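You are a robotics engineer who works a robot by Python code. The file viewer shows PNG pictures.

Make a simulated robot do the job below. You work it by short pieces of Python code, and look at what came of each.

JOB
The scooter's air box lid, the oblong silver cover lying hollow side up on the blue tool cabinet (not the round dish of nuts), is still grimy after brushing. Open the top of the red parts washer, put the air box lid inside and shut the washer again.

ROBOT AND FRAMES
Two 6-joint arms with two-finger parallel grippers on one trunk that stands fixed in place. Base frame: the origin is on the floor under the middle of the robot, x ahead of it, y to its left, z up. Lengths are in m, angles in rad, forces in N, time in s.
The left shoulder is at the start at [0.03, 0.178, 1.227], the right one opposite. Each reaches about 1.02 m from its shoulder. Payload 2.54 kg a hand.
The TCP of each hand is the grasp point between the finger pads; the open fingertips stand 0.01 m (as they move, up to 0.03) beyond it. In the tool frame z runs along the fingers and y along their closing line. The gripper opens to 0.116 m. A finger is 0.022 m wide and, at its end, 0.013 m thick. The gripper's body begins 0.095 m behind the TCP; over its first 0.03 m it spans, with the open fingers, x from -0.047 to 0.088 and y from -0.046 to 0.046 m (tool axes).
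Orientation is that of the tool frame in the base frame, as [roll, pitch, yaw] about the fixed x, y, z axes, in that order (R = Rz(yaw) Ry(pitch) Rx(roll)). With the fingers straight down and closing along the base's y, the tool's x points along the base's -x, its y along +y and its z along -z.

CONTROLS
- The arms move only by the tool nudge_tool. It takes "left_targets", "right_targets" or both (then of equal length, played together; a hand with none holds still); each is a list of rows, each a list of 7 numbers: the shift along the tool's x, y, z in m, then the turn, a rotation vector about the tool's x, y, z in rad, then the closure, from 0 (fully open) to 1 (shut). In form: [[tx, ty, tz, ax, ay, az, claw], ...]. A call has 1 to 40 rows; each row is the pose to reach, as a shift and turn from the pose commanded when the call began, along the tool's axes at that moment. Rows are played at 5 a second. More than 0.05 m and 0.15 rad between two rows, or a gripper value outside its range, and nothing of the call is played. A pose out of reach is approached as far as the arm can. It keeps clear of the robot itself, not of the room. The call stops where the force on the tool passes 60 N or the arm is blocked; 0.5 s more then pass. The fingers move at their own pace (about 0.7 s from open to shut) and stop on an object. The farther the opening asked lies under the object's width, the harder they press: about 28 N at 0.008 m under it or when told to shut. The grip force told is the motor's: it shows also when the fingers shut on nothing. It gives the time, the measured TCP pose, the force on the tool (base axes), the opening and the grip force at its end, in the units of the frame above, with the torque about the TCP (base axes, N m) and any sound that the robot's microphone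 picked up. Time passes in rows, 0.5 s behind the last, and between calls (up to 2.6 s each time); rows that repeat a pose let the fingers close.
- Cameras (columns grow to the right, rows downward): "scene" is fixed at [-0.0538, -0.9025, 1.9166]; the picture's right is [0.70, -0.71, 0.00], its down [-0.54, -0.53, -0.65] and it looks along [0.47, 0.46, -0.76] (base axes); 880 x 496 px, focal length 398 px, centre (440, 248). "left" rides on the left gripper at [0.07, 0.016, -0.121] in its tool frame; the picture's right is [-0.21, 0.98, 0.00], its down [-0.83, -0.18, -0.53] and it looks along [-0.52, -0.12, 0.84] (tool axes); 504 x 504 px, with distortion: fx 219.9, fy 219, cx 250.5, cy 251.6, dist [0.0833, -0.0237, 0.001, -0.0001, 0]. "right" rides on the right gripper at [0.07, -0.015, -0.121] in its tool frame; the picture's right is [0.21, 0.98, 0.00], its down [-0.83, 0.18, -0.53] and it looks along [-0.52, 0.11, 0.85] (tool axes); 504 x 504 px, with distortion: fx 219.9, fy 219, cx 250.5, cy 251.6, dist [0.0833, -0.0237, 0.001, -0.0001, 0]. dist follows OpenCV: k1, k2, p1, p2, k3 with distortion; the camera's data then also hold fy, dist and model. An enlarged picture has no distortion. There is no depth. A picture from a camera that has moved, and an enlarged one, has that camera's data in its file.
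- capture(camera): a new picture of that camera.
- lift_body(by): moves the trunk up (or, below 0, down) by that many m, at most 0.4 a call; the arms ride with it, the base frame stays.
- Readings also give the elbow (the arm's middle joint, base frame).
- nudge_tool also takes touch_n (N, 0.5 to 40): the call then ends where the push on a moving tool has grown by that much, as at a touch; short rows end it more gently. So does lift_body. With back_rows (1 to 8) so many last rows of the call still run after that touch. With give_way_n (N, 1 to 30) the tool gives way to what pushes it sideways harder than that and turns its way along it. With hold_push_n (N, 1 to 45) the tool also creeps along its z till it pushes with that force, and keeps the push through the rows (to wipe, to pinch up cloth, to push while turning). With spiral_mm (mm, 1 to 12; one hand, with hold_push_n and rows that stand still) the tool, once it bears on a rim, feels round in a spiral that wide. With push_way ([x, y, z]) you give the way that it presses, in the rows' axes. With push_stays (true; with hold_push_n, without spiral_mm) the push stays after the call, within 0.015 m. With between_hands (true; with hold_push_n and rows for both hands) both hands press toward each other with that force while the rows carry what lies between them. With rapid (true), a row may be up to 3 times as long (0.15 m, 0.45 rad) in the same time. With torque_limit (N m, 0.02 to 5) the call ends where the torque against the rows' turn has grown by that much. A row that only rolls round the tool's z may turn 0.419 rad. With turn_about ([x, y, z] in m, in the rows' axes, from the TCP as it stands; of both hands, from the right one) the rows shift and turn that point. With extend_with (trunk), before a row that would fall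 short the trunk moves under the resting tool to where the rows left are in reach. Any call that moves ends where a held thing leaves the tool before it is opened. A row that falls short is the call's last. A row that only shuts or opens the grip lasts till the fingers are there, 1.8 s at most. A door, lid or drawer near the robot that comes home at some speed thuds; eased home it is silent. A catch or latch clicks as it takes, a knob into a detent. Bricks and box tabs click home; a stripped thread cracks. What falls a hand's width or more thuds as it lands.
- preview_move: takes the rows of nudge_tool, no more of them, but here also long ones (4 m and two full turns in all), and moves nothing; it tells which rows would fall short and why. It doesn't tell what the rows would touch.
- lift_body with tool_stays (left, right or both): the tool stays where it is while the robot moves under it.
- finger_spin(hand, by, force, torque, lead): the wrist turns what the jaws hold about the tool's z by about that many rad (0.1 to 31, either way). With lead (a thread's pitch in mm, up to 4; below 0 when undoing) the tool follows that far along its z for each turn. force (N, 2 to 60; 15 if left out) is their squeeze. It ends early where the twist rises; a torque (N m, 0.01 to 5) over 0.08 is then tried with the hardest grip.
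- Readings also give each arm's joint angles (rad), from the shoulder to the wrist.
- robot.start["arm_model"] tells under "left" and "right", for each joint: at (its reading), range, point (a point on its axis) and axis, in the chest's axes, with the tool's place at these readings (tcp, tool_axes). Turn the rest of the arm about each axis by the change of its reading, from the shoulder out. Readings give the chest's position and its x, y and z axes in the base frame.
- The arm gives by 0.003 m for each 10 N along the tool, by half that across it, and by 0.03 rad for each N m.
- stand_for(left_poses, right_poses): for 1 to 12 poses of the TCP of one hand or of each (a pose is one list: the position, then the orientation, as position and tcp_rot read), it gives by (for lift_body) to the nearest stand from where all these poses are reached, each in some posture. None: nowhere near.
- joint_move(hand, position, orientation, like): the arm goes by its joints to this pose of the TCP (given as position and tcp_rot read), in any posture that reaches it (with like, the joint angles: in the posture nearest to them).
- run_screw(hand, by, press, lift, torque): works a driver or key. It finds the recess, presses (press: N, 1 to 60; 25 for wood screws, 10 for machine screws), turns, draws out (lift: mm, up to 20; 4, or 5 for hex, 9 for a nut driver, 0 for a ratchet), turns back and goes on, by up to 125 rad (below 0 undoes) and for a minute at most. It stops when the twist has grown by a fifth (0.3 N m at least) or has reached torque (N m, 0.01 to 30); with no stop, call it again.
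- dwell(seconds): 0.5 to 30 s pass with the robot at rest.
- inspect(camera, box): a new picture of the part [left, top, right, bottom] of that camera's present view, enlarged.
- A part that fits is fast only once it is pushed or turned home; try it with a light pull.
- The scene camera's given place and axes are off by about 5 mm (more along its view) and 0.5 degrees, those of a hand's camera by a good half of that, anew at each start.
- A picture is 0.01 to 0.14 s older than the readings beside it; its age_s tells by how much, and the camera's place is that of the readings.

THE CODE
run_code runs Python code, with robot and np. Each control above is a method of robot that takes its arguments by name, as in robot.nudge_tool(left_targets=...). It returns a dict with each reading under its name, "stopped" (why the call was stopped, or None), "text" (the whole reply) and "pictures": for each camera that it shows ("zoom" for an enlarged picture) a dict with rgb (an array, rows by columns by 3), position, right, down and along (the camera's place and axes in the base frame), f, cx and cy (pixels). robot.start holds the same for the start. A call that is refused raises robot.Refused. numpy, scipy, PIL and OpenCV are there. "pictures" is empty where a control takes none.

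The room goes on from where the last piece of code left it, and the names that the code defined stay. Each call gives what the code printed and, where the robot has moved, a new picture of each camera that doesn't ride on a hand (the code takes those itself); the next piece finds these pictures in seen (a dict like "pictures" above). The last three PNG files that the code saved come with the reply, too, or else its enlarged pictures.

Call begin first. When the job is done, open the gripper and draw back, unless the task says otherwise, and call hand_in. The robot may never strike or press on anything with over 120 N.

Request:
begin()

```text
The code runs in /workdir/runs/start0.
time: 0.0
left_position: [0.5577, -0.0486, 1.4308]
left_tcp_rot: [3.141, -0.001, 3.141]
left_ft_force: [0.2, 0.0, 0.0]
left_torque: [-0.04, 0.05, 0.04]
left_gripper_width: 0.1161
left_grip_force: 0.1
left_joint angles: [-0.405, 0.534, 0.0, 1.101, 0.0, 1.569, 0.405]
left_elbow: [0.1954, 0.1077, 1.5297]
right_position: [0.3037, -0.3751, 1.3655]
right_tcp_rot: [3.14, -0.002, -3.141]
right_ft_force: [-1.2, -0.5, 0.8]
right_torque: [-0.01, 0.0, 0.0]
right_gripper_width: 0.1159
right_grip_force: 0.0
right_joint angles: [0.628, -0.258, 0.0, 1.431, 0.0, 1.569, -0.627]
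right_elbow: [-0.0455, -0.1277, 1.5705]
trunk travel left (down, up): [-0.275, 0.265]
chest position: [0.0033, -0.0006, 1.2269]
chest axes: [[1.0, -0.0002, -0.0022], [0.0002, 1.0, 0.001], [0.0022, -0.001, 1.0]]
at 0 s; pictures: scene
```

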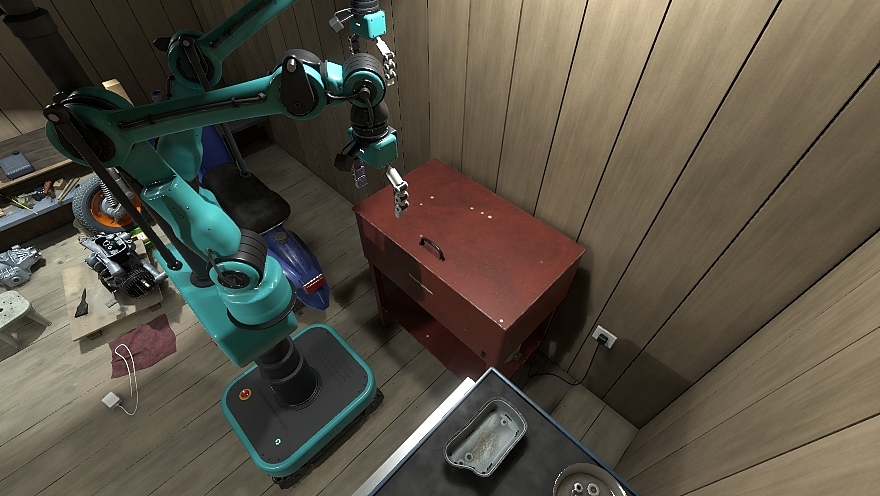

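```python
from PIL import Image
import json
print(robot.start.keys())
print(robot.start['arm_model'])
def save(p,name):
    Image.fromarray(np.asarray(p['rgb']).astype(np.uint8)).save(name)
r=robot.inspect(camera='scene',box=[330,140,610,400]); print(r['pictures'].keys()); z1=r['pictures']['zoom']; save(z1,'a.png'); print({k:v for k,v in z1.items() if k!='rgb'})
r=robot.capture(camera='left'); pl=r['pictures']['left']; save(pl,'b.png'); print({k:v for k,v in pl.items() if k!='rgb'})
r=robot.capture(camera='right'); pr=r['pictures']['right']; save(pr,'c.png'); print({k:v for k,v in pr.items() if k!='rgb'})
```

```text
dict_keys(['stopped', 'text', 'time', 'left_position', 'left_tcp_rot', 'left_ft_force', 'left_torque', 'left_gripper_width', 'left_grip_force', 'left_joint angles', 'left_elbow', 'right_position', 'right_tcp_rot', 'right_ft_force', 'right_torque', 'right_gripper_width', 'right_grip_force', 'right_joint angles', 'right_elbow', 'trunk travel left (down, up)', 'chest position', 'chest axes', 'pictures', 'arm_model'])
{'left': {'at': [-0.40474, 0.53459, 0.0, 1.10218, -0.00052, 1.56957, 0.40457], 'range': [[-2.25147, 2.25147], [-0.90757, 1.46608], [0.0, 0.0], [0.48869, 2.9147], [-2.86234, 2.86234], [-2.00713, 2.00713], [-3.00197, 3.00197]], 'point': [[0.0277, 0.1792, -0.1625], [0.0273, 0.1793, 0.0012], [0.0768, 0.1581, 0.0926], [0.1923, 0.1087, 0.3059], [0.4596, -0.0059, 0.454], [0.5516, -0.0452, 0.4542], [0.5518, -0.0453, 0.3892]], 'axis': [[-0.0022, 0.001, 1.0], [0.0, 0.0, 0.0], [0.0, 0.0, 0.0], [0.0, 0.0, 0.0], [-0.9192, 0.3938, -0.0024], [0.3938, 0.9192, 0.0004], [-0.0034, 0.001, 1.0]], 'slides': [False, False, False, False, False, False, False], 'tcp': [0.5524, -0.0455, 0.2092], 'tool_axes': [[-1.0, 0.0002, -0.0034], [0.0002, 1.0, -0.001], [0.0034, -0.001,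 -1.0]]}, 'right': {'at': [0.62745, -0.25831, 0.0, 1.43152, 0.00052, 1.56975, -0.62727], 'range': [[-2.25147, 2.25147], [-0.90757, 1.46608], [0.0, 0.0], [0.48869, 2.9147], [-2.86234, 2.86234], [-2.00713, 2.00713], [-3.00197, 3.00197]], 'point': [[0.0277, -0.1771, -0.1622], [0.0273, -0.1769, 0.0015], [0.0052, -0.1609, 0.104], [-0.0465, -0.1236, 0.3432], [0.215, -0.3133, 0.3893], [0.296, -0.372, 0.3895], [0.2962, -0.3721, 0.3245]], 'axis': [[0.0022, -0.001, -1.0], [0.0, 0.0, 0.0], [0.0, 0.0, 0.0], [0.0, 0.0, 0.0], [0.8095, -0.5871, 0.0023], [0.5871, 0.8095, 0.0011], [0.0033, -0.001, -1.0]], 'slides': [False, False, False, False, False, False, False], 'tcp': [0.2968, -0.3723, 0.1445], 'tool_axes': [[-1.0, 0.0003, -0.0033], [0.0003, 1.0, -0.001], [0.0033, -0.001, -1.0]]}}
dict_keys(['zoom'])
{'position': array([-0.0538, -0.9025,  1.9166]), 'right': array([ 0.6993, -0.7148,  0.    ]), 'down': array([-0.5405, -0.5288, -0.6545]), 'along': array([ 0.4678,  0.4577, -0.7561]), 'f': 759.8, 'cx': 382.8, 'cy': 206.0, 'age_s': 0.12}
{'position': array([ 0.4895, -0.0319,  1.5506]), 'right': array([2.150e-01, 9.766e-01, 8.000e-04]), 'down': array([ 0.8257, -0.1822,  0.534 ]), 'along': array([ 0.5216, -0.1142, -0.8455]), 'f': 219.9, 'cx': 250.5, 'cy': 251.6, 'fy': 219.0, 'dist': array([ 0.0833, -0.0237,  0.001 , -0.0001,  0.    ]), 'model': 'radial', 'age_s': 0.024}
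{'position': array([ 0.2335, -0.3911,  1.4902]), 'right': array([-2.134e-01,  9.770e-01, -3.000e-04]), 'down': array([0.8269, 0.1808, 0.5325]), 'along': array([ 0.5203,  0.1134, -0.8464]), 'f': 219.9, 'cx': 250.5, 'cy': 251.6, 'fy': 219.0, 'dist': array([ 0.0833, -0.0237,  0.001 , -0.0001,  0.    ]), 'model': 'radial', 'age_s': 0.043}
at 0 s; pictures: a.png, b.png, c.png
```

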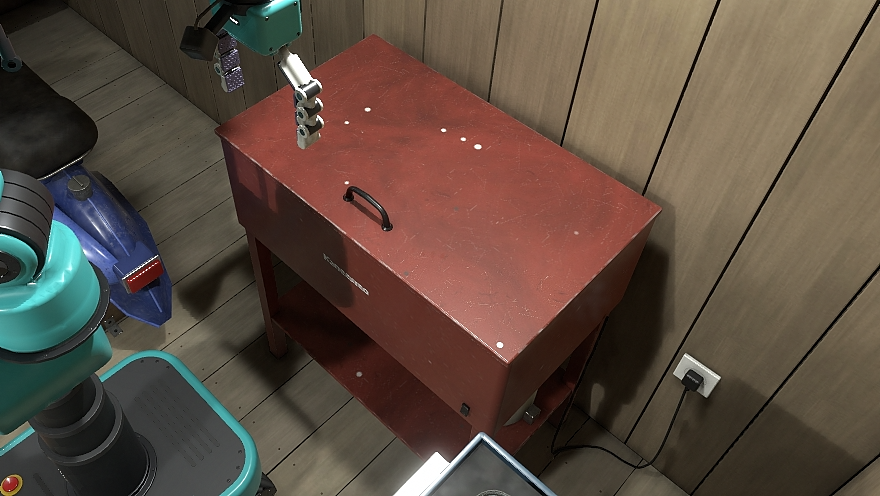

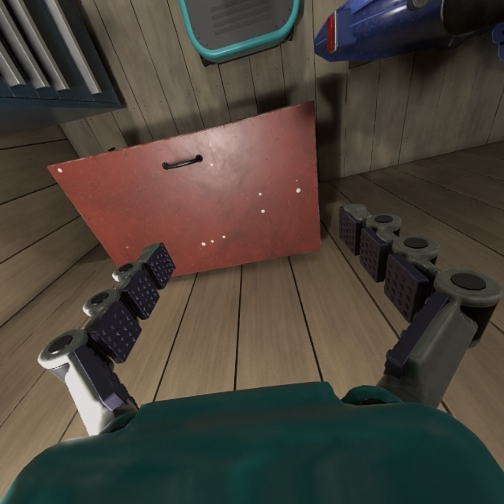

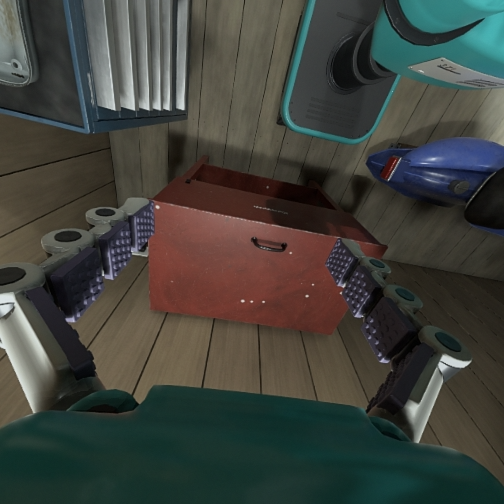

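```python
import cv2
from scipy.spatial.transform import Rotation as Rot
def ray(p,u,v):
    if 'dist' in p and p.get('dist') is not None:
        K=np.array([[p['f'],0,p['cx']],[0,p.get('fy',p['f']),p['cy']],[0,0,1]])
        x,y=cv2.undistortPointsIter(np.array([[[u,v]]],float),K,np.array(p['dist']),None,None,(3,100,1e-9))[0,0]
    else:
        x=(u-p['cx'])/p['f']; y=(v-p['cy'])/p['f']
    d=x*np.array(p['right'])+y*np.array(p['down'])+np.array(p['along'])
    return np.array(p['position']),d/np.linalg.norm(d)
def tri(*obs):
    A=np.zeros((3,3));b=np.zeros(3);rs=[]
    for p,u,v in obs:
        o,d=ray(p,u,v);M=np.eye(3)-np.outer(d,d);A+=M;b+=M@o;rs.append((o,M))
    X=np.linalg.solve(A,b)
    return X,[round(float(np.linalg.norm(M@(X-o))),4) for o,M in rs]
def onz(p,u,v,z):
    o,d=ray(p,u,v);return o+d*(z-o[2])/d[2]
def proj(p,X):
    d=np.array(X)-np.array(p['position']);c=np.array([d@p['right'],d@p['down'],d@p['along']])
    x,y=c[0]/c[2],c[1]/c[2]
    if p.get('dist') is not None:
        k1,k2,p1,p2,k3=p['dist'];r2=x*x+y*y;s=1+k1*r2+k2*r2*r2
        x,y=x*s+2*p1*x*y+p2*(r2+2*x*x),y*s+p1*(r2+2*y*y)+2*p2*x*y
    return np.array([p['cx']+p['f']*x,p['cy']+p.get('fy',p['f'])*y])
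np.set_printoptions(precision=4,suppress=True)
print('FL',tri((z1,215,131),(pl,314,100),(pr,387,245)))
print('FR',tri((z1,508,364),(pl,47,166),(pr,152,200)))
print('BL',tri((z1,374,35),(pl,320,250),(pr,332,335)))
print('BR',tri((z1,662,208),(pr,150,309)))
print('hL',tri((z1,348,197),(pl,199,158),(pr,283,246)))
print('hR',tri((z1,387,227),(pl,166,166),(pr,254,241)))
r=robot.inspect(camera='scene',box=[410,370,650,496]); z2=r['pictures']['zoom']; save(z2,'a.png')
r=robot.inspect(camera='left',box=[140,120,230,210]); z3=r['pictures']['zoom']; save(z3,'b.png')
r=robot.inspect(camera='right',box=[225,200,315,290]); z4=r['pictures']['zoom']; save(z4,'c.png')
```

```text
FL (array([0.5086, 0.1298, 0.8484]), [0.004, 0.0026, 0.002])
FR (array([ 0.5074, -0.6279,  0.8575]), [0.0026, 0.0024, 0.0037])
BL (array([0.9681, 0.1282, 0.8519]), [0.0057, 0.0014, 0.0061])
BR (array([ 0.9508, -0.6334,  0.87  ]), [0.0041, 0.0041])
hL (array([ 0.5717, -0.2031,  0.8612]), [0.0022, 0.0027, 0.0048])
hR (array([ 0.5724, -0.3034,  0.8612]), [0.0031, 0.0016, 0.0046])
at 0 s; pictures: a.png, b.png, c.png
```

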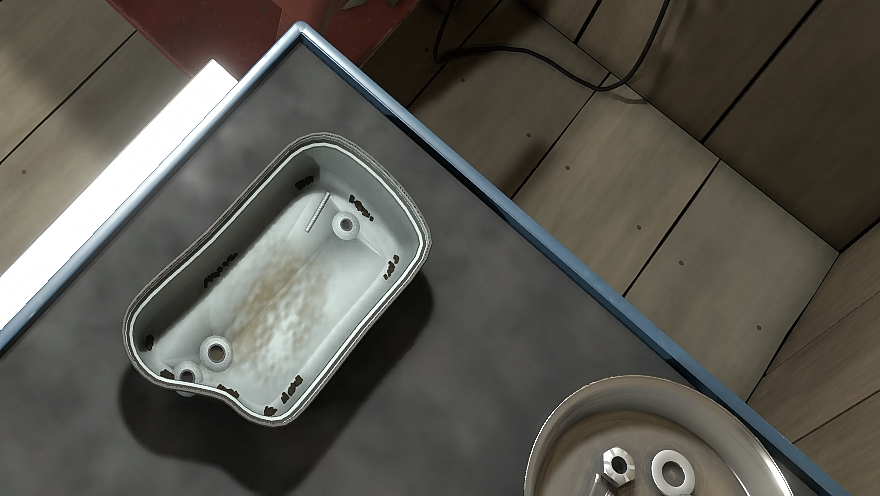

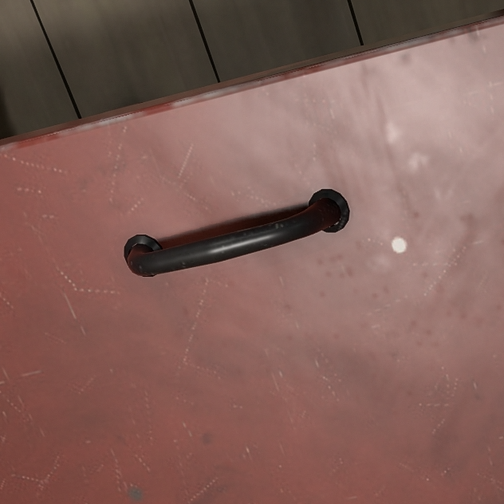

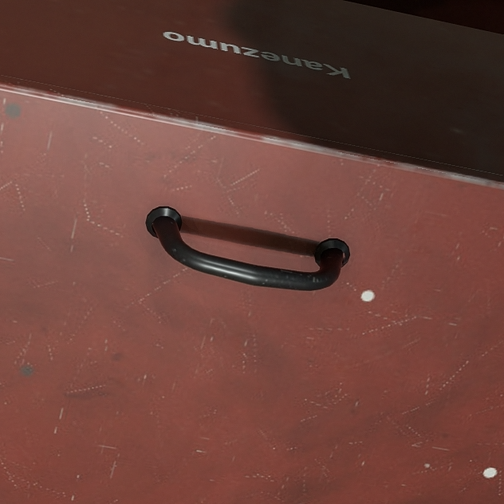

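```python
S={'last':robot.start}
grip={'left':0.0,'right':0.0}
def upd(r):
    if 'left_position' in r: S['last']=r
    return r
def pose(h):
    r=S['last']; return np.array(r[h+'_position'],float),Rot.from_euler('xyz',r[h+'_tcp_rot'])
def brief(r):
    print('t',r.get('time'),'stopped:',r.get('stopped'))
    for h in('left','right'):
        if h+'_position' in r: print(' ',h,np.array(r[h+'_position']),np.array(r[h+'_tcp_rot']),'F',r[h+'_ft_force'],'T',r[h+'_torque'],'w',r[h+'_gripper_width'],'g',r[h+'_grip_force'],'q',r[h+'_joint angles'])
    print('  chest',r.get('chest position'))
def rows_for(h,poses,start=None):
    p0,R0=start or pose(h); out=[]
    for p,R,g in poses:
        out.append([float(x) for x in list(R0.inv().apply(np.array(p)-p0))+list((R0.inv()*R).as_rotvec())+[g]])
    return out
def interp(h,p,R=None,g=None,step=0.04,astep=0.12,start=None,n=None):
    p0,R0=start or pose(h); R=R0 if R is None else R; g=grip[h] if g is None else g
    p=np.array(p,float); rv=(R0.inv()*R).as_rotvec()
    n=n or max(1,int(np.ceil(max(np.linalg.norm(p-p0)/step,np.linalg.norm(rv)/astep))))
    return [(p0+(p-p0)*k/n,R0*Rot.from_rotvec(rv*k/n),g) for k in range(1,n+1)]
def play(h,poses,quiet=False,**kw):
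    r=upd(robot.nudge_tool(**{h+'_targets':rows_for(h,poses)},**kw)); grip[h]=poses[-1][2]
    if not quiet: brief(r)
    return r
def move(h,p,R=None,g=None,step=0.04,astep=0.12,quiet=False,**kw):
    return play(h,interp(h,p,R,g,step,astep),quiet,**kw)
def prev(h,poses):
    r=robot.preview_move(**{h+'_targets':rows_for(h,poses)}); print(r['text']); return r
def cap(c,name=None):
    p=robot.capture(camera=c)['pictures'][c]
    if name: save(p,name)
    return p
def zoom(c,box,name=None):
    p=robot.inspect(camera=c,box=[int(b) for b in box])['pictures']['zoom']
    if name: save(p,name)
    return p
DOWN=Rot.from_euler('xyz',[np.pi,0,np.pi])
def Rz(a): return Rot.from_euler('z',a,degrees=True)
def Ry(a): return Rot.from_euler('y',a,degrees=True)
def Rx(a): return Rot.from_euler('x',a,degrees=True)
print(onz(z2,285,280,0.95))
tgt=interp('right',[0.2,-0.62,1.30],Rz(-90)*DOWN)
prev('right',tgt)
```

```text
[ 0.2135 -0.7929  0.95  ]
every row is in reach
at 0 s; pictures: scene
```

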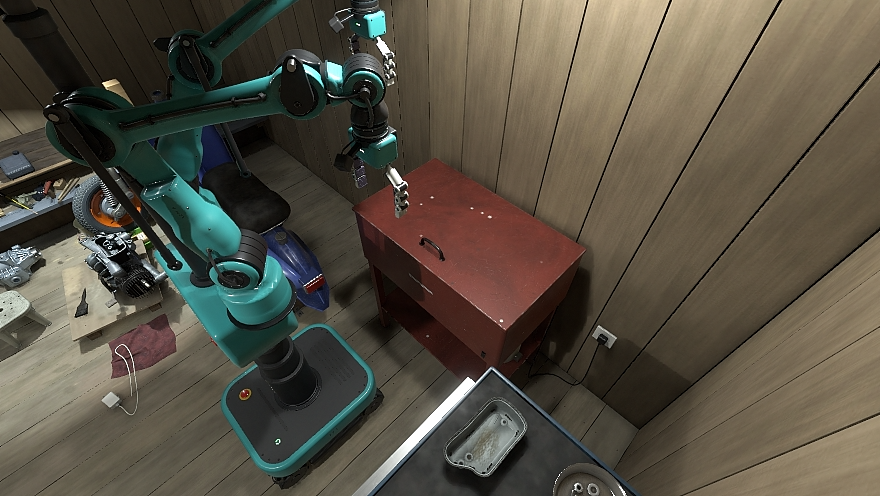

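```python
r=play('right',tgt)
pr2=cap('right','a.png')
```

```text
t 4.2 stopped: None
  left [ 0.5579 -0.0485  1.4307] [ 3.141 -0.001  3.141] F [0.9, 0.5, 0.9] T [-0.02, -0.01, 0.03] w 0.1161 g 0.0 q [-0.403, 0.534, 0.0, 1.103, 0.0, 1.571, 0.403]
  right [ 0.1989 -0.6196  1.3029] [-3.138  0.003  1.571] F [0.6, -0.3, 0.4] T [-0.02, -0.02, 0.0] w 0.1159 g 0.1 q [1.208, 0.12, 0.0, 1.651, -0.002, 1.567, 0.365]
  chest [0.0031, -0.0024, 1.2262]
at 4 s; pictures: scene, a.png
```

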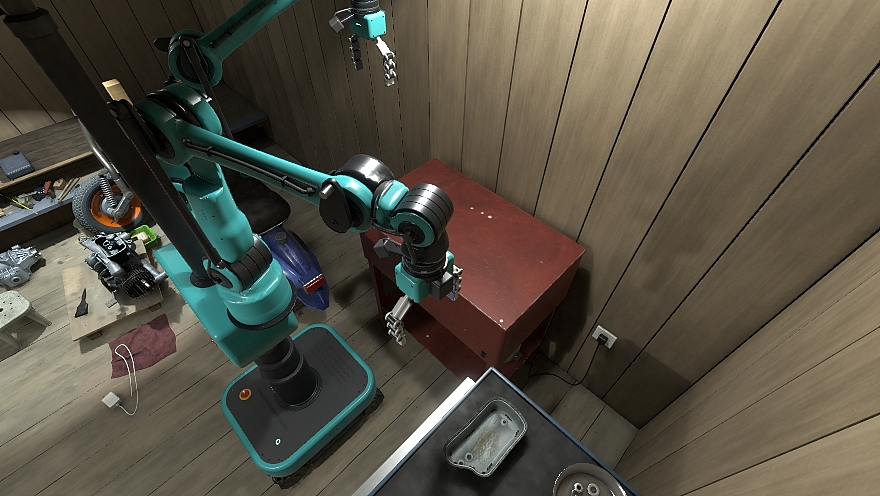

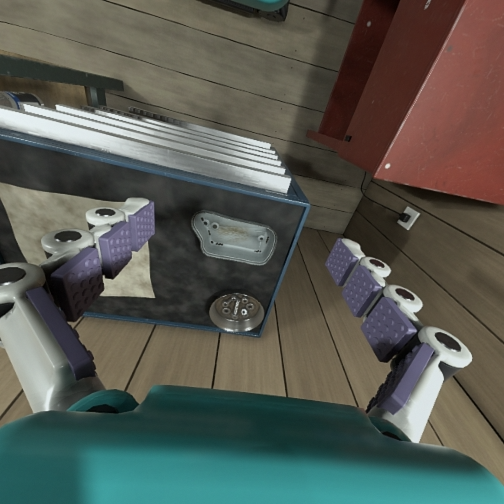

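```python
z5=zoom('right',[180,180,320,320],'a.png')
r=move('right',[0.21,-0.80,1.17])
pr3=cap('right','b.png')
```

```text
t 6.1 stopped: None
  left [ 0.5581 -0.0476  1.4315] [ 3.141 -0.001  3.141] F [0.0, 0.4, 0.8] T [-0.03, -0.02, -0.03] w 0.1161 g 0.0 q [-0.4, 0.531, 0.0, 1.105, 0.0, 1.571, 0.4]
  right [ 0.2107 -0.8004  1.1711] [3.141 0.    1.57 ] F [0.5, 0.1, 0.4] T [-0.01, 0.0, -0.01] w 0.1159 g 0.0 q [1.293, 0.696, 0.0, 1.812, 0.003, 1.567, 0.278]
  chest [0.0026, -0.0026, 1.2258]
at 6 s; pictures: scene, a.png, b.png
```

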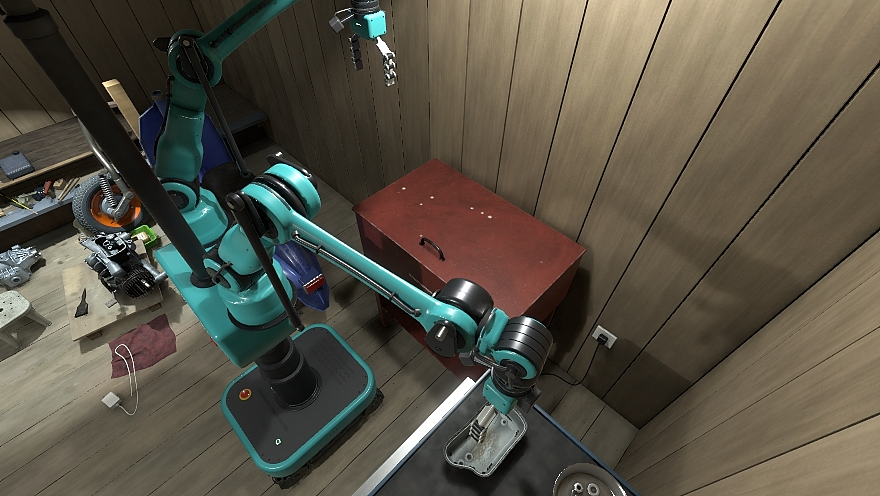

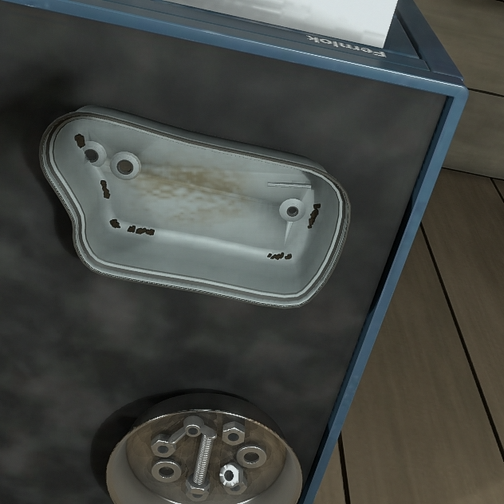

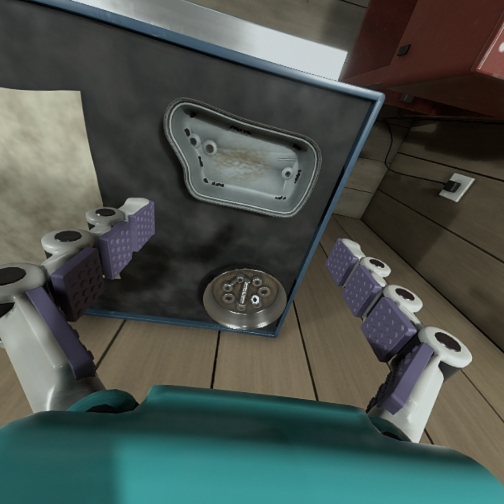

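```python
z6=zoom('right',[150,70,330,250],'a.png')
print('cab corner',tri((z2,301,24),(z5,466,88),(pr3,384,95)))
print('boss1',tri((z2,346,224),(z5,292,211),(pr3,287,174)))
print('boss2',tri((z2,216,353),(z5,125,167),(pr3,211,148)))
print('boss3',tri((z2,187,377),(z5,91,156),(pr3,196,141)))
```

```text
cab corner (array([ 0.3491, -0.6894,  0.9555]), [0.0052, 0.0009, 0.006])
boss1 (array([ 0.2656, -0.7979,  0.9518]), [0.0013, 0.0013, 0.0025])
boss2 (array([ 0.1512, -0.7881,  0.9544]), [0.0022, 0.0019, 0.0033])
boss3 (array([ 0.1295, -0.7844,  0.9549]), [0.0022, 0.0027, 0.0039])
at 6 s; pictures: a.png
```

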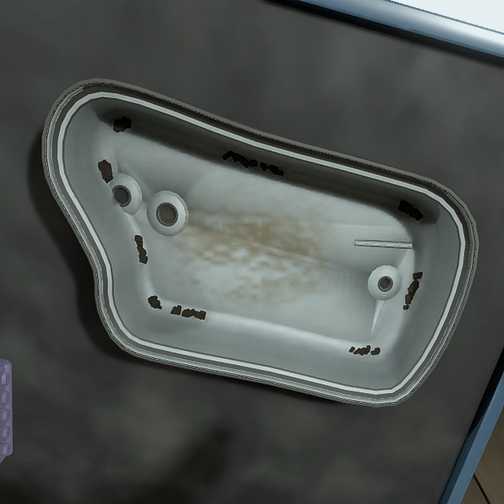

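```python
from PIL import ImageDraw
rim=[(97,95),(75,103),(60,130),(57,160),(66,192),(86,224),(104,256),(110,290),(116,324),(138,350),(200,363),(260,376),(320,387),(375,394),(400,387),(420,362),(445,305),(462,255),(461,222),(440,194),(400,178),(340,166),(280,151),(220,133),(160,110),(125,98)]
def overlay(p,sets,name,scale=2):
    im=Image.fromarray(np.asarray(p['rgb']).astype(np.uint8)); im=im.resize((im.width*scale,im.height*scale),Image.LANCZOS); d=ImageDraw.Draw(im)
    for pts,c in sets:
        for X in pts:
            u,v=(proj(p,X)+0.5)*scale; d.ellipse([u-2,v-2,u+2,v+2],fill=c)
    im.save(name)
sets=[([onz(z6,u,v,z) for u,v in rim],c) for z,c in[(0.98,'red'),(0.99,'yellow'),(1.0,'cyan')]]
overlay(z5,sets,'a.png'); overlay(z2,sets,'b.png')
print(np.array(sets[1][0]))
```

```text
[[ 0.1217 -0.7418  0.99  ]
 [ 0.1131 -0.7465  0.99  ]
 [ 0.1074 -0.7575  0.99  ]
 [ 0.1064 -0.769   0.99  ]
 [ 0.1106 -0.7807  0.99  ]
 [ 0.1199 -0.7919  0.99  ]
 [ 0.1287 -0.8039  0.99  ]
 [ 0.1325 -0.8187  0.99  ]
 [ 0.1365 -0.8343  0.99  ]
 [ 0.1483 -0.8451  0.99  ]
 [ 0.1795 -0.8451  0.99  ]
 [ 0.2105 -0.8454  0.99  ]
 [ 0.2419 -0.8445  0.99  ]
 [ 0.2708 -0.8421  0.99  ]
 [ 0.2823 -0.8357  0.99  ]
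 [ 0.2879 -0.8208  0.99  ]
 [ 0.2902 -0.7912  0.99  ]
 [ 0.2899 -0.768   0.99  ]
 [ 0.2843 -0.7549  0.99  ]
 [ 0.2711 -0.7461  0.99  ]
 [ 0.252  -0.744   0.99  ]
 [ 0.2253 -0.7451  0.99  ]
 [ 0.1989 -0.7452  0.99  ]
 [ 0.1729 -0.7442  0.99  ]
 [ 0.1474 -0.7414  0.99  ]
 [ 0.1329 -0.7404  0.99  ]]
at 6 s; pictures: a.png, b.png
```

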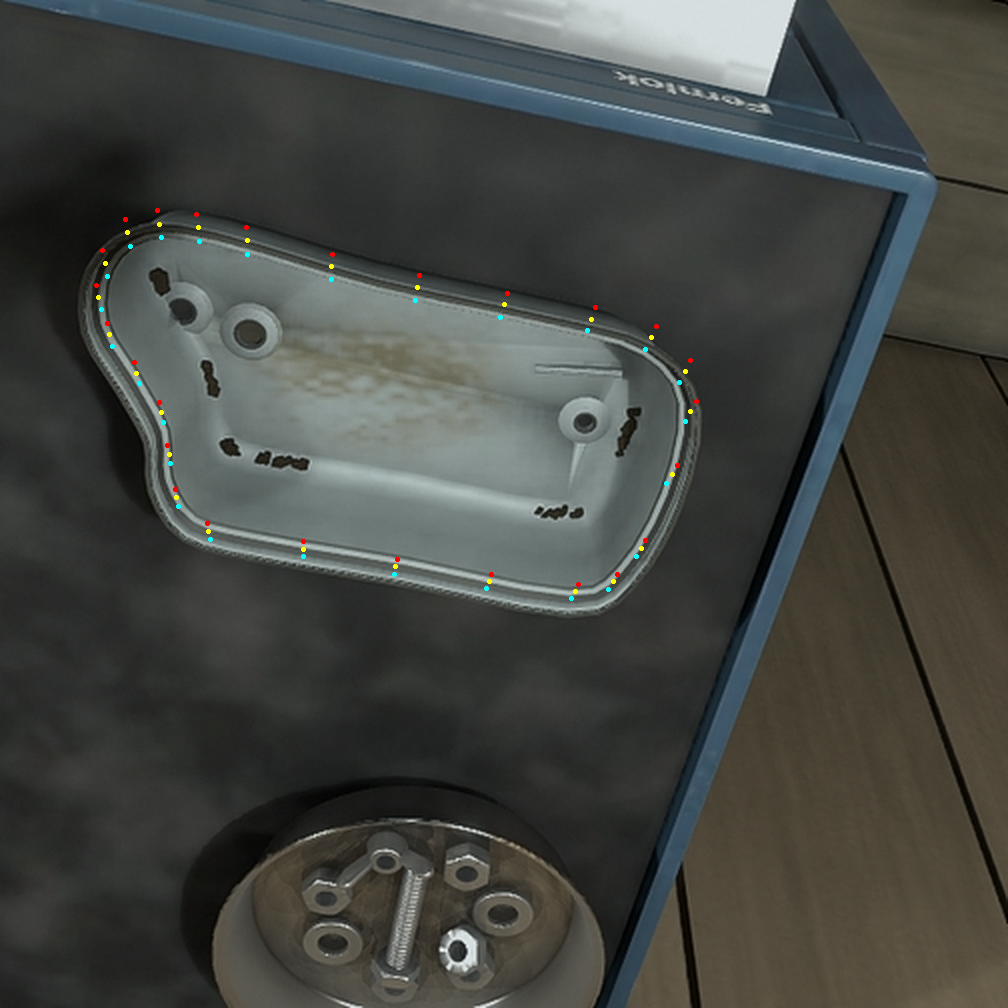

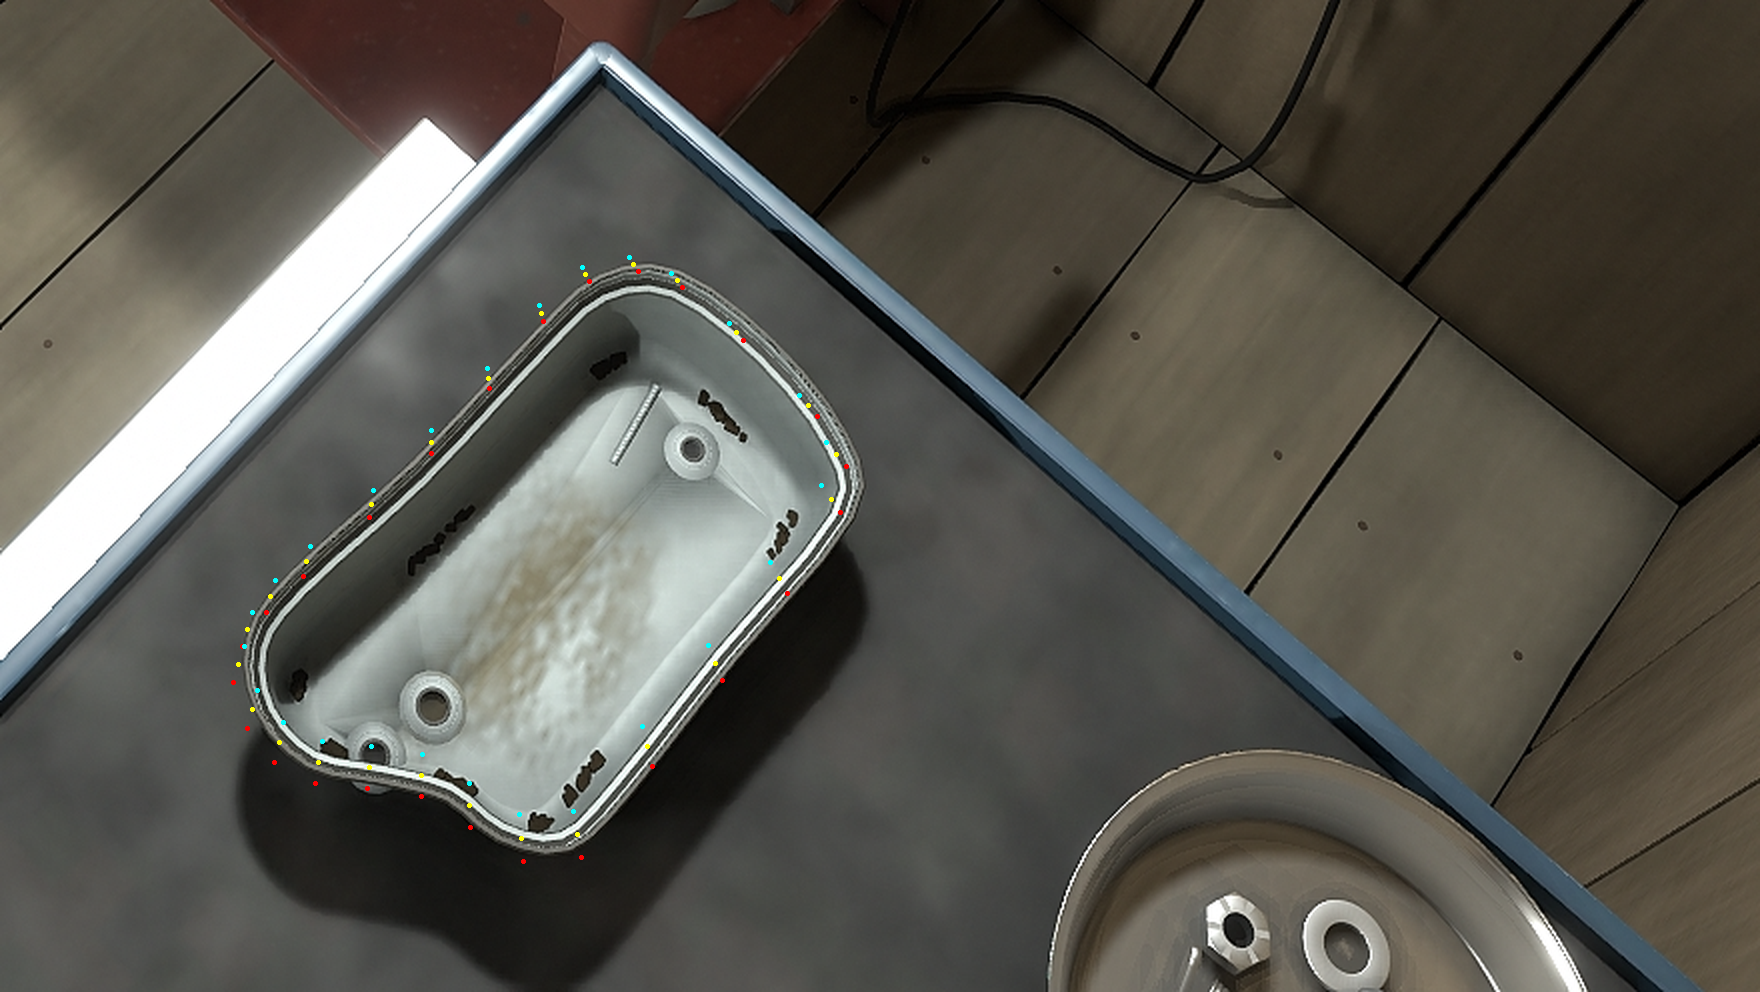

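```python
r=move('right',[0.40,-0.74,1.22],Rz(0)*Ry(-25)*DOWN)
pr4=cap('right','a.png')
z7=zoom('scene',[480,200,620,380],'b.png')
```

```text
t 9.5 stopped: None
  left [ 0.5579 -0.0481  1.4308] [ 3.141 -0.001  3.141] F [0.4, -0.3, 0.4] T [0.0, 0.0, -0.01] w 0.1161 g 0.0 q [-0.401, 0.531, 0.0, 1.105, 0.0, 1.571, 0.401]
  right [ 0.3974 -0.7382  1.2199] [-3.14   0.439 -3.141] F [0.3, 0.7, 0.4] T [0.01, -0.02, -0.02] w 0.1159 g 0.0 q [1.134, 0.588, 0.0, 1.805, 0.405, 1.386, -1.175]
  chest [0.0029, -0.0025, 1.2258]
at 9 s; pictures: scene, a.png, b.png
```

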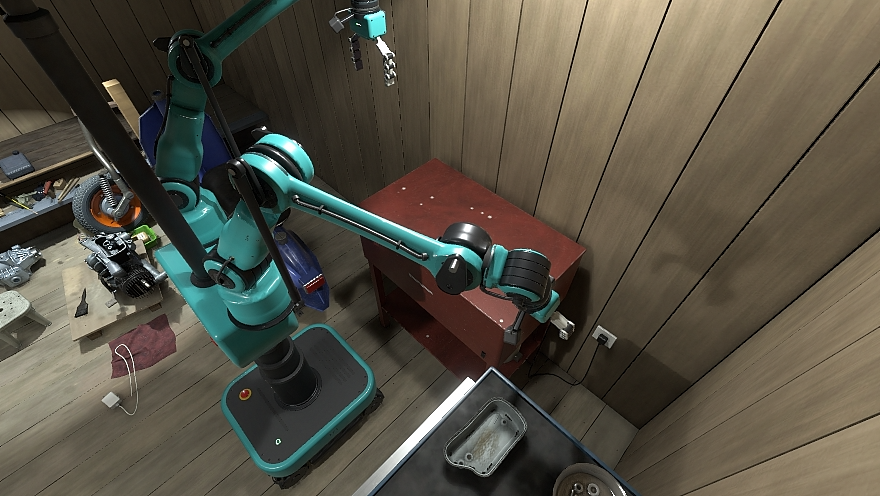

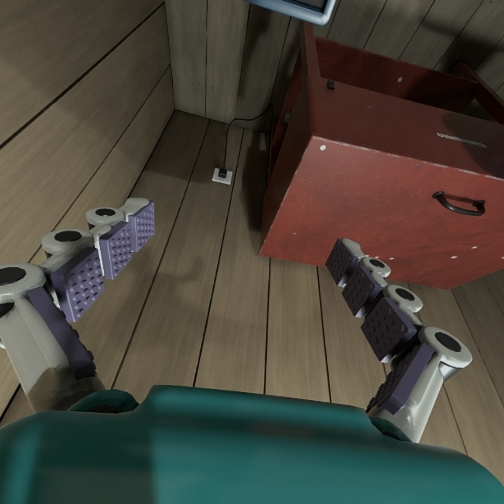

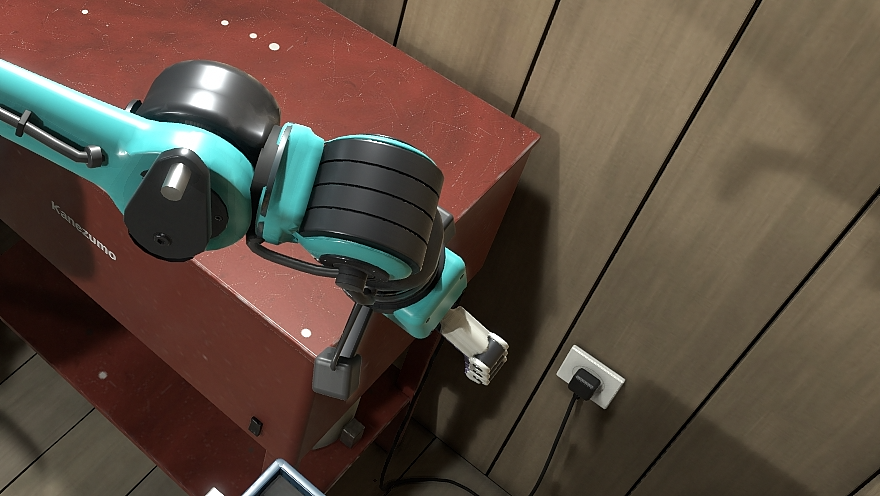

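```python
z8=zoom('right',[235,110,355,280],'a.png')
z9=zoom('right',[420,165,500,245],'b.png')
print('socket',tri((z7,585,383),(pr4,222,176),(pr3,453,187)))
print('room corner',onz(pr4,174,109,0),onz(z2,839,251,0))
print('BR',tri((z7,540,136),(pr4,260,254),(pr,150,309)))
print('FR',tri((z1,508,364),(pr4,313,135),(pl,47,166),(pr,152,200)))
```

```text
socket (array([ 0.9658, -0.8249,  0.4654]), [0.0099, 0.0118, 0.0103])
room corner [ 0.9997 -1.169   0.    ] [ 0.9847 -1.1565  0.    ]
BR (array([ 0.9465, -0.6316,  0.8727]), [0.0055, 0.0036, 0.0048])
FR (array([ 0.5073, -0.6273,  0.8585]), [0.0034, 0.0013, 0.0021, 0.0033])
at 9 s; pictures: a.png, b.png
```

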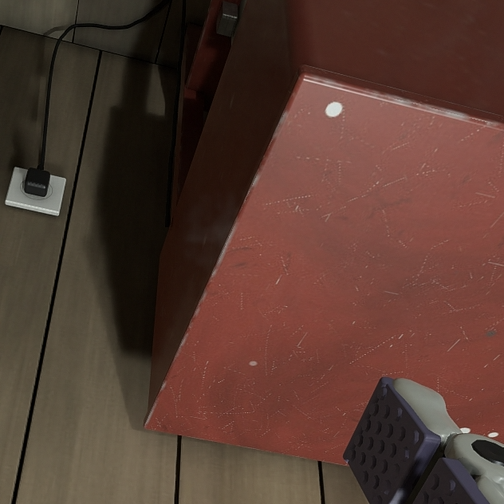

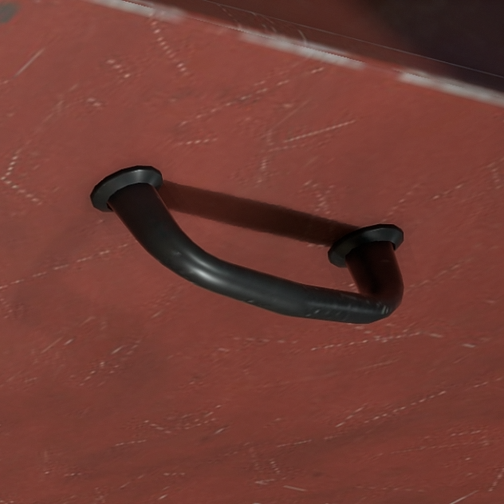

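```python
def onx(p,u,v,x):
    o,d=ray(p,u,v);return o+d*(x-o[0])/d[0]
print('footR',tri((z4,163,221),(z9,127,189),(z3,143,251)))
print('footL',tri((z4,332,252),(z9,366,245),(z3,329,211)))
for u,v in[(170,243),(185,258),(215,267),(245,273),(280,279),(312,281),(328,272)]: print(onx(z4,u,v,0.572))
for u,v in[(160,235),(200,269),(270,293),(330,303),(370,305)]: print(onx(z9,u,v,0.572))
# left hand out of the way first
tl=interp('left',[0.42,0.20,1.33]); prev('left',tl); play('left',tl)
G0=Rz(-90)*DOWN
t=interp('right',[0.48,-0.253,1.07],Ry(-40)*G0); prev('right',t)
```

```text
footR (array([ 0.5685, -0.3029,  0.8677]), [0.0038, 0.0019, 0.0029])
footL (array([ 0.5695, -0.2017,  0.8663]), [0.0031, 0.0019, 0.0018])
[ 0.572  -0.3021  0.8857]
[ 0.572  -0.2938  0.8994]
[ 0.572  -0.2767  0.903 ]
[ 0.572  -0.2594  0.9034]
[ 0.572  -0.2391  0.9028]
[ 0.572  -0.2199  0.8983]
[ 0.572  -0.2087  0.8846]
[ 0.572  -0.2921  0.8865]
[ 0.572  -0.2816  0.9003]
[ 0.572  -0.2551  0.9045]
[ 0.572  -0.2295  0.9023]
[ 0.572  -0.2109  0.8981]
every row is in reach
t 12.5 stopped: None
  left [0.4206 0.2018 1.3324] [ 3.141 -0.001  3.141] F [0.0, -0.3, -0.2] T [0.0, 0.03, -0.02] w 0.1161 g 0.0 q [0.068, -0.106, 0.0, 1.569, 0.0, 1.571, -0.068]
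  right [ 0.3974 -0.7386  1.22  ] [3.142 0.437 3.14 ] F [1.1, -0.1, 0.6] T [-0.01, 0.01, 0.0] w 0.1159 g 0.1 q [1.133, 0.595, 0.0, 1.803, 0.401, 1.388, -1.169]
  chest [0.0017, -0.0014, 1.2256]
every row is in reach
at 13 s; pictures: scene
```

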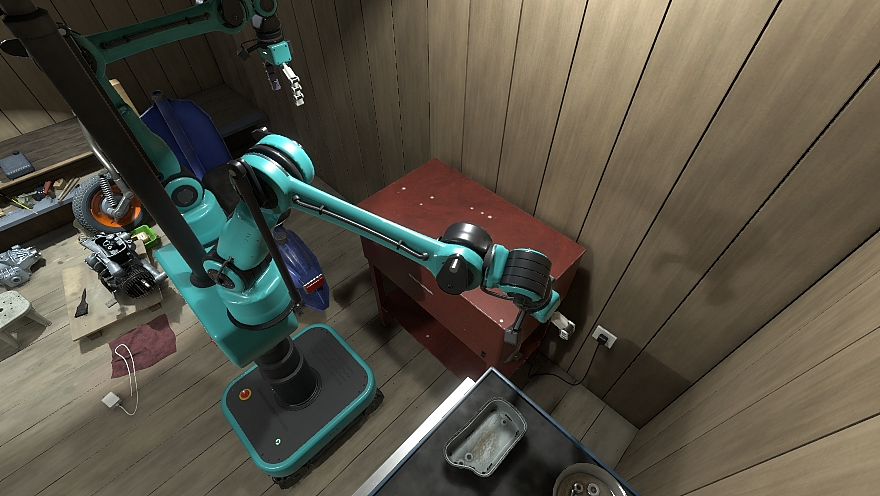

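```python
t=interp('right',[0.48,-0.253,1.07],Ry(-40)*G0)
r=play('right',t)
pr5=cap('right','a.png')
```

```text
t 16.4 stopped: None
  left [0.4205 0.2032 1.3326] [ 3.141 -0.001  3.141] F [0.3, 0.4, -0.3] T [0.01, 0.01, -0.01] w 0.1161 g 0.0 q [0.066, -0.106, 0.0, 1.569, -0.002, 1.571, -0.066]
  right [ 0.4794 -0.252   1.0721] [ 2.442 -0.001  1.572] F [0.4, 1.0, -0.7] T [-0.02, 0.0, 0.0] w 0.1159 g 0.0 q [0.248, 0.26, 0.0, 2.803, 0.206, 0.895, 1.248]
  chest [0.0019, 0.0001, 1.2261]
at 16 s; pictures: scene, a.png
```

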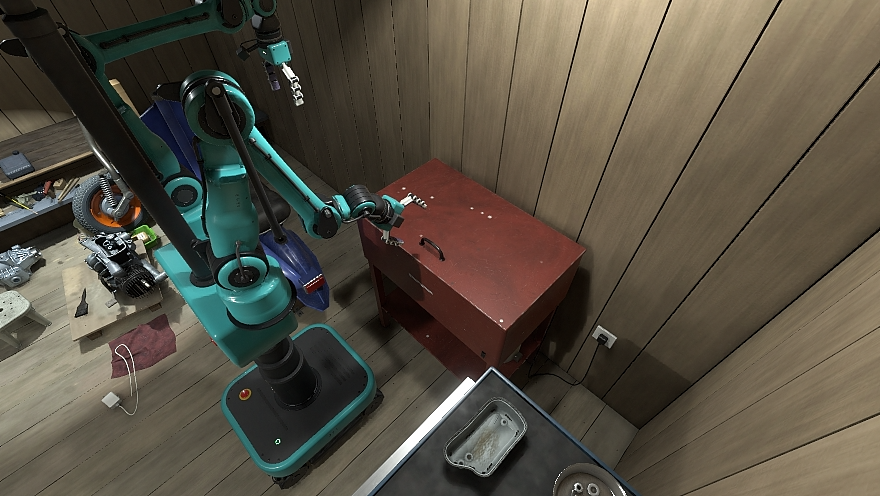

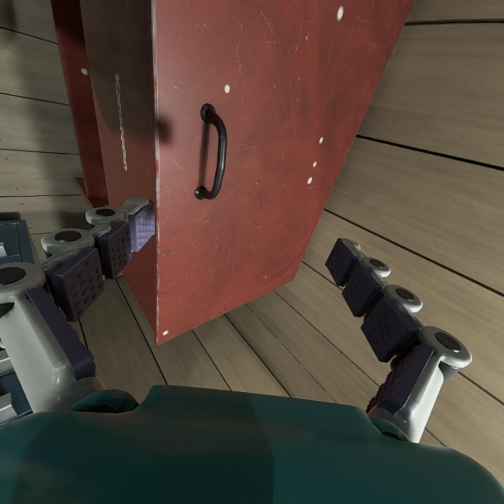

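```python
z10=zoom('right',[140,85,270,215],'a.png')
def ik(h,p,R,cz=None):
    c=np.array(S['last']['chest position'],float)
    if cz is not None: c[2]=cz
    sh=c+np.array([0.027,0.178 if h=='left' else -0.178,0.001])
    zt=R.apply([0,0,1]); W=np.array(p)-0.245*zt; d=W-sh
    a=np.arctan2(d[1],d[0]); r=np.hypot(d[0],d[1])-0.1; zz=d[2]; L=np.hypot(r,zz); l1,l2=0.3536,0.3264
    if L>l1+l2: return dict(fail=round(L,3))
    phi=np.arctan2(r,zz); q2=phi-np.arccos((l1*l1+L*L-l2*l2)/(2*l1*L)); q4=phi+np.arccos((l2*l2+L*L-l1*l1)/(2*l2*L))
    rad=np.array([np.cos(a),np.sin(a),0]); el=sh+l1*(np.sin(q2)*rad+np.cos(q2)*np.array([0,0,1]))
    return dict(a=round(a,2),q2=round(q2,2),q4=round(q4,2),q6=round(np.arccos(zt@rad),2),L=round(L,3),W=W.round(3),el=el.round(3))
print(ik('right',*pose('right')))
H=np.array([0.96,-0.253,0.862]); B0=np.array([0.571,-0.253,0.903])
def arc(th,P=None): 
    P=B0 if P is None else P
    return H+Ry(th).apply(P-H)
for cz in(1.226,1.1):
  for th in(0,15,30,45,55,60):
    print(cz,th,arc(th),ik('right',arc(th),Ry(th-45)*G0,cz))
```

```text
{'a': np.float64(-0.25), 'q2': np.float64(0.27), 'q4': np.float64(2.81), 'q6': np.float64(0.9), 'L': np.float64(0.205), 'W': array([ 0.322, -0.252,  1.26 ]), 'el': array([ 0.121, -0.201,  1.568])}
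1.226 0 [ 0.571 -0.253  0.903] {'a': np.float64(-0.2), 'q2': np.float64(1.06), 'q4': np.float64(3.24), 'q6': np.float64(0.81), 'L': np.float64(0.315), 'W': array([ 0.398, -0.253,  1.076]), 'el': array([ 0.33 , -0.239,  1.401])}
1.226 15 [ 0.5949 -0.253   1.0023] {'a': np.float64(-0.17), 'q2': np.float64(0.64), 'q4': np.float64(2.7), 'q6': np.float64(1.06), 'L': np.float64(0.35), 'W': array([ 0.472, -0.253,  1.214]), 'el': array([ 0.238, -0.213,  1.51 ])}
1.226 30 [ 0.6436 -0.253   1.092 ] {'a': np.float64(-0.14), 'q2': np.float64(0.58), 'q4': np.float64(2.21), 'q6': np.float64(1.31), 'L': np.float64(0.468), 'W': array([ 0.58 , -0.253,  1.329]), 'el': array([ 0.221, -0.204,  1.523])}
1.226 45 [ 0.7139 -0.253   1.1661] {'a': np.float64(-0.11), 'q2': np.float64(0.85), 'q4': np.float64(1.72), 'q6': np.float64(1.57), 'L': np.float64(0.617), 'W': array([ 0.714, -0.253,  1.411]), 'el': array([ 0.294, -0.207,  1.46 ])}
1.226 55 [ 0.7705 -0.253   1.2042] {'fail': np.float64(0.722)}
1.226 60 [ 0.801  -0.253   1.2194] {'fail': np.float64(0.774)}
1.1 0 [ 0.571 -0.253  0.903] {'a': np.float64(-0.2), 'q2': np.float64(0.6), 'q4': np.float64(2.9), 'q6': np.float64(0.81), 'L': np.float64(0.278), 'W': array([ 0.398, -0.253,  1.076]), 'el': array([ 0.224, -0.218,  1.393])}
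1.1 15 [ 0.5949 -0.253   1.0023] {'a': np.float64(-0.17), 'q2': np.float64(0.32), 'q4': np.float64(2.32), 'q6': np.float64(1.06), 'L': np.float64(0.368), 'W': array([ 0.472, -0.253,  1.214]), 'el': array([ 0.138, -0.196,  1.437])}
1.1 30 [ 0.6436 -0.253   1.092 ] {'a': np.float64(-0.14), 'q2': np.float64(0.42), 'q4': np.float64(1.87), 'q6': np.float64(1.31), 'L': np.float64(0.51), 'W': array([ 0.58 , -0.253,  1.329]), 'el': array([ 0.172, -0.197,  1.424])}
1.1 45 [ 0.7139 -0.253   1.1661] {'a': np.float64(-0.11), 'q2': np.float64(0.89), 'q4': np.float64(1.3), 'q6': np.float64(1.57), 'L': np.float64(0.666), 'W': array([ 0.714, -0.253,  1.411]), 'el': array([ 0.302, -0.208,  1.324])}
1.1 55 [ 0.7705 -0.253   1.2042] {'fail': np.float64(0.769)}
1.1 60 [ 0.801  -0.253   1.2194] {'fail': np.float64(0.82)}
at 16 s; pictures: a.png
```

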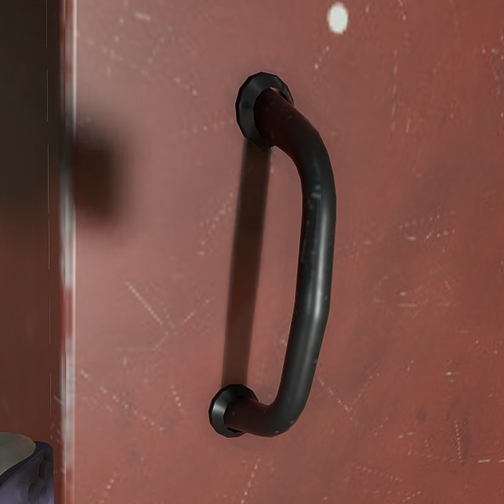

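```python
print('footR',tri((z4,163,221),(z9,127,189),(z3,143,251),(z10,234,410)))
print('footL',tri((z4,332,252),(z9,366,245),(z3,329,211),(z10,265,110)))
for u,v in[(312,160),(319,200),(317,260),(311,320),(298,375)]: print(onx(z10,u,v,0.570))
print('spot',tri((z10,338,18),(z4,367,296),(z3,399,245)))
r=upd(robot.lift_body(by=-0.13,tool_stays='right')); brief(r)
p,R=pose('right')
r=play('right',[(p,R,0.7)]*3)
pr6=cap('right','a.png')
z11=zoom('scene',[360,170,460,270],'b.png')
```

```text
footR (array([ 0.5692, -0.3017,  0.866 ]), [0.0048, 0.0023, 0.0016, 0.0026])
footL (array([ 0.57  , -0.1999,  0.8649]), [0.0043, 0.002, 0.0005, 0.0033])
[ 0.57   -0.2058  0.8945]
[ 0.57   -0.216   0.9013]
[ 0.57   -0.2332  0.9048]
[ 0.57   -0.252   0.9063]
[ 0.57   -0.2718  0.9033]
spot (array([ 0.5959, -0.1702,  0.8603]), [0.0041, 0.0032, 0.0018])
t 19.0 stopped: None
  left [0.4201 0.2042 1.2031] [ 3.141 -0.001  3.141] F [0.5, 0.1, 0.0] T [0.01, 0.01, -0.03] w 0.1161 g 0.0 q [0.066, -0.105, 0.0, 1.573, -0.002, 1.571, -0.066]
  right [ 0.481  -0.2527  1.0716] [2.442 0.001 1.572] F [0.2, 0.1, -0.6] T [-0.01, -0.01, 0.02] w 0.1159 g 0.0 q [0.25, -0.197, 0.0, 2.169, 0.206, 0.895, 1.246]
  chest [0.0028, -0.0003, 1.0971]
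t 21.4 stopped: None
  left [0.4198 0.2041 1.2026] [ 3.141 -0.001  3.141] F [-1.2, -0.8, 1.3] T [0.04, 0.01, 0.04] w 0.1161 g 0.0 q [0.066, -0.105, 0.0, 1.573, -0.002, 1.571, -0.066]
  right [ 0.4802 -0.2544  1.0713] [ 2.445 -0.001  1.572] F [-0.3, 0.7, -0.4] T [-0.01, -0.04, -0.01] w 0.0344 g 0.0 q [0.253, -0.192, 0.0, 2.175, 0.208, 0.897, 1.243]
  chest [0.0028, -0.0003, 1.097]
at 21 s; pictures: scene, a.png, b.png
```

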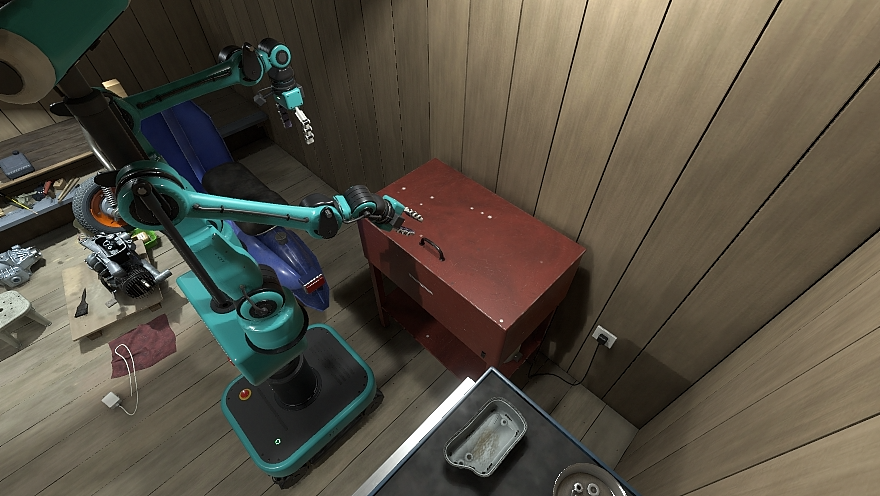

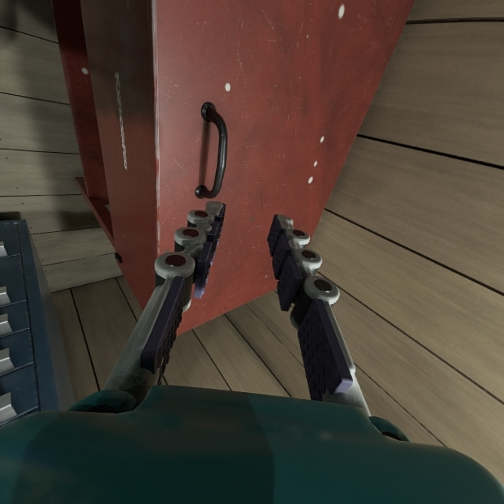

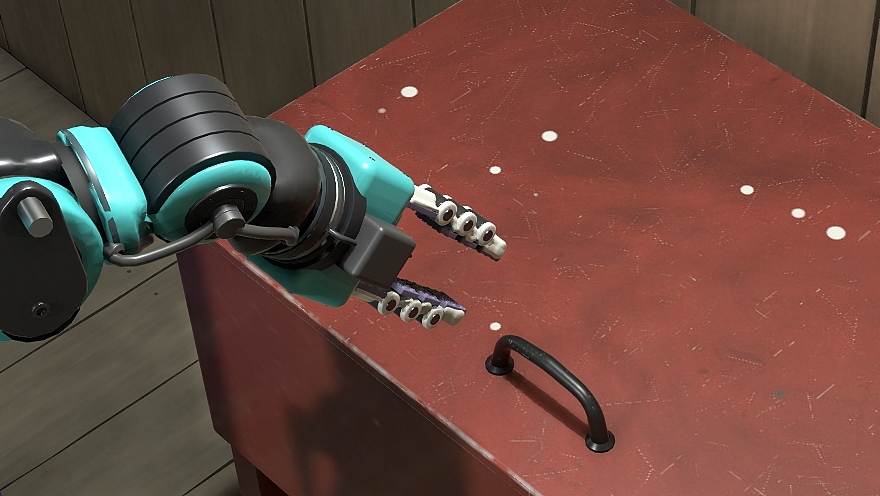

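```python
def intool(h,p,u,v,xt=0.011):
    P,R=pose(h); o,d=ray(p,u,v); o=R.inv().apply(o-P); d=R.inv().apply(d); return o+d*(xt-o[0])/d[0]
print(intool('right',pr6,224,204),intool('right',pr6,275,214))
B0=np.array([0.570,-0.251,0.904]); H=np.array([0.96,-0.251,0.858])
RG=Ry(-38)*G0; zt=RG.apply([0,0,1])
t=interp('right',B0-0.06*zt,RG,step=0.03); prev('right',t)
r=play('right',t)
pr7=cap('right','a.png')
z11=zoom('scene',[380,190,470,280],'b.png')
```

```text
[ 0.011  -0.021   0.0383] [0.011  0.019  0.0398]
every row is in reach
t 23.1 stopped: None
  left [0.4202 0.2032 1.2024] [ 3.141 -0.001  3.141] F [0.3, -0.4, -0.1] T [0.01, 0.01, -0.01] w 0.1161 g 0.0 q [0.066, -0.108, 0.0, 1.573, 0.0, 1.571, -0.066]
  right [ 0.5339 -0.2505  0.9476] [2.473 0.001 1.574] F [-0.2, -0.7, -0.8] T [0.01, -0.02, 0.02] w 0.0344 g 0.2 q [0.206, 0.316, 0.0, 2.672, 0.159, 0.918, 1.309]
  chest [0.0031, -0.0004, 1.0971]
at 23 s; pictures: scene, a.png, b.png
```

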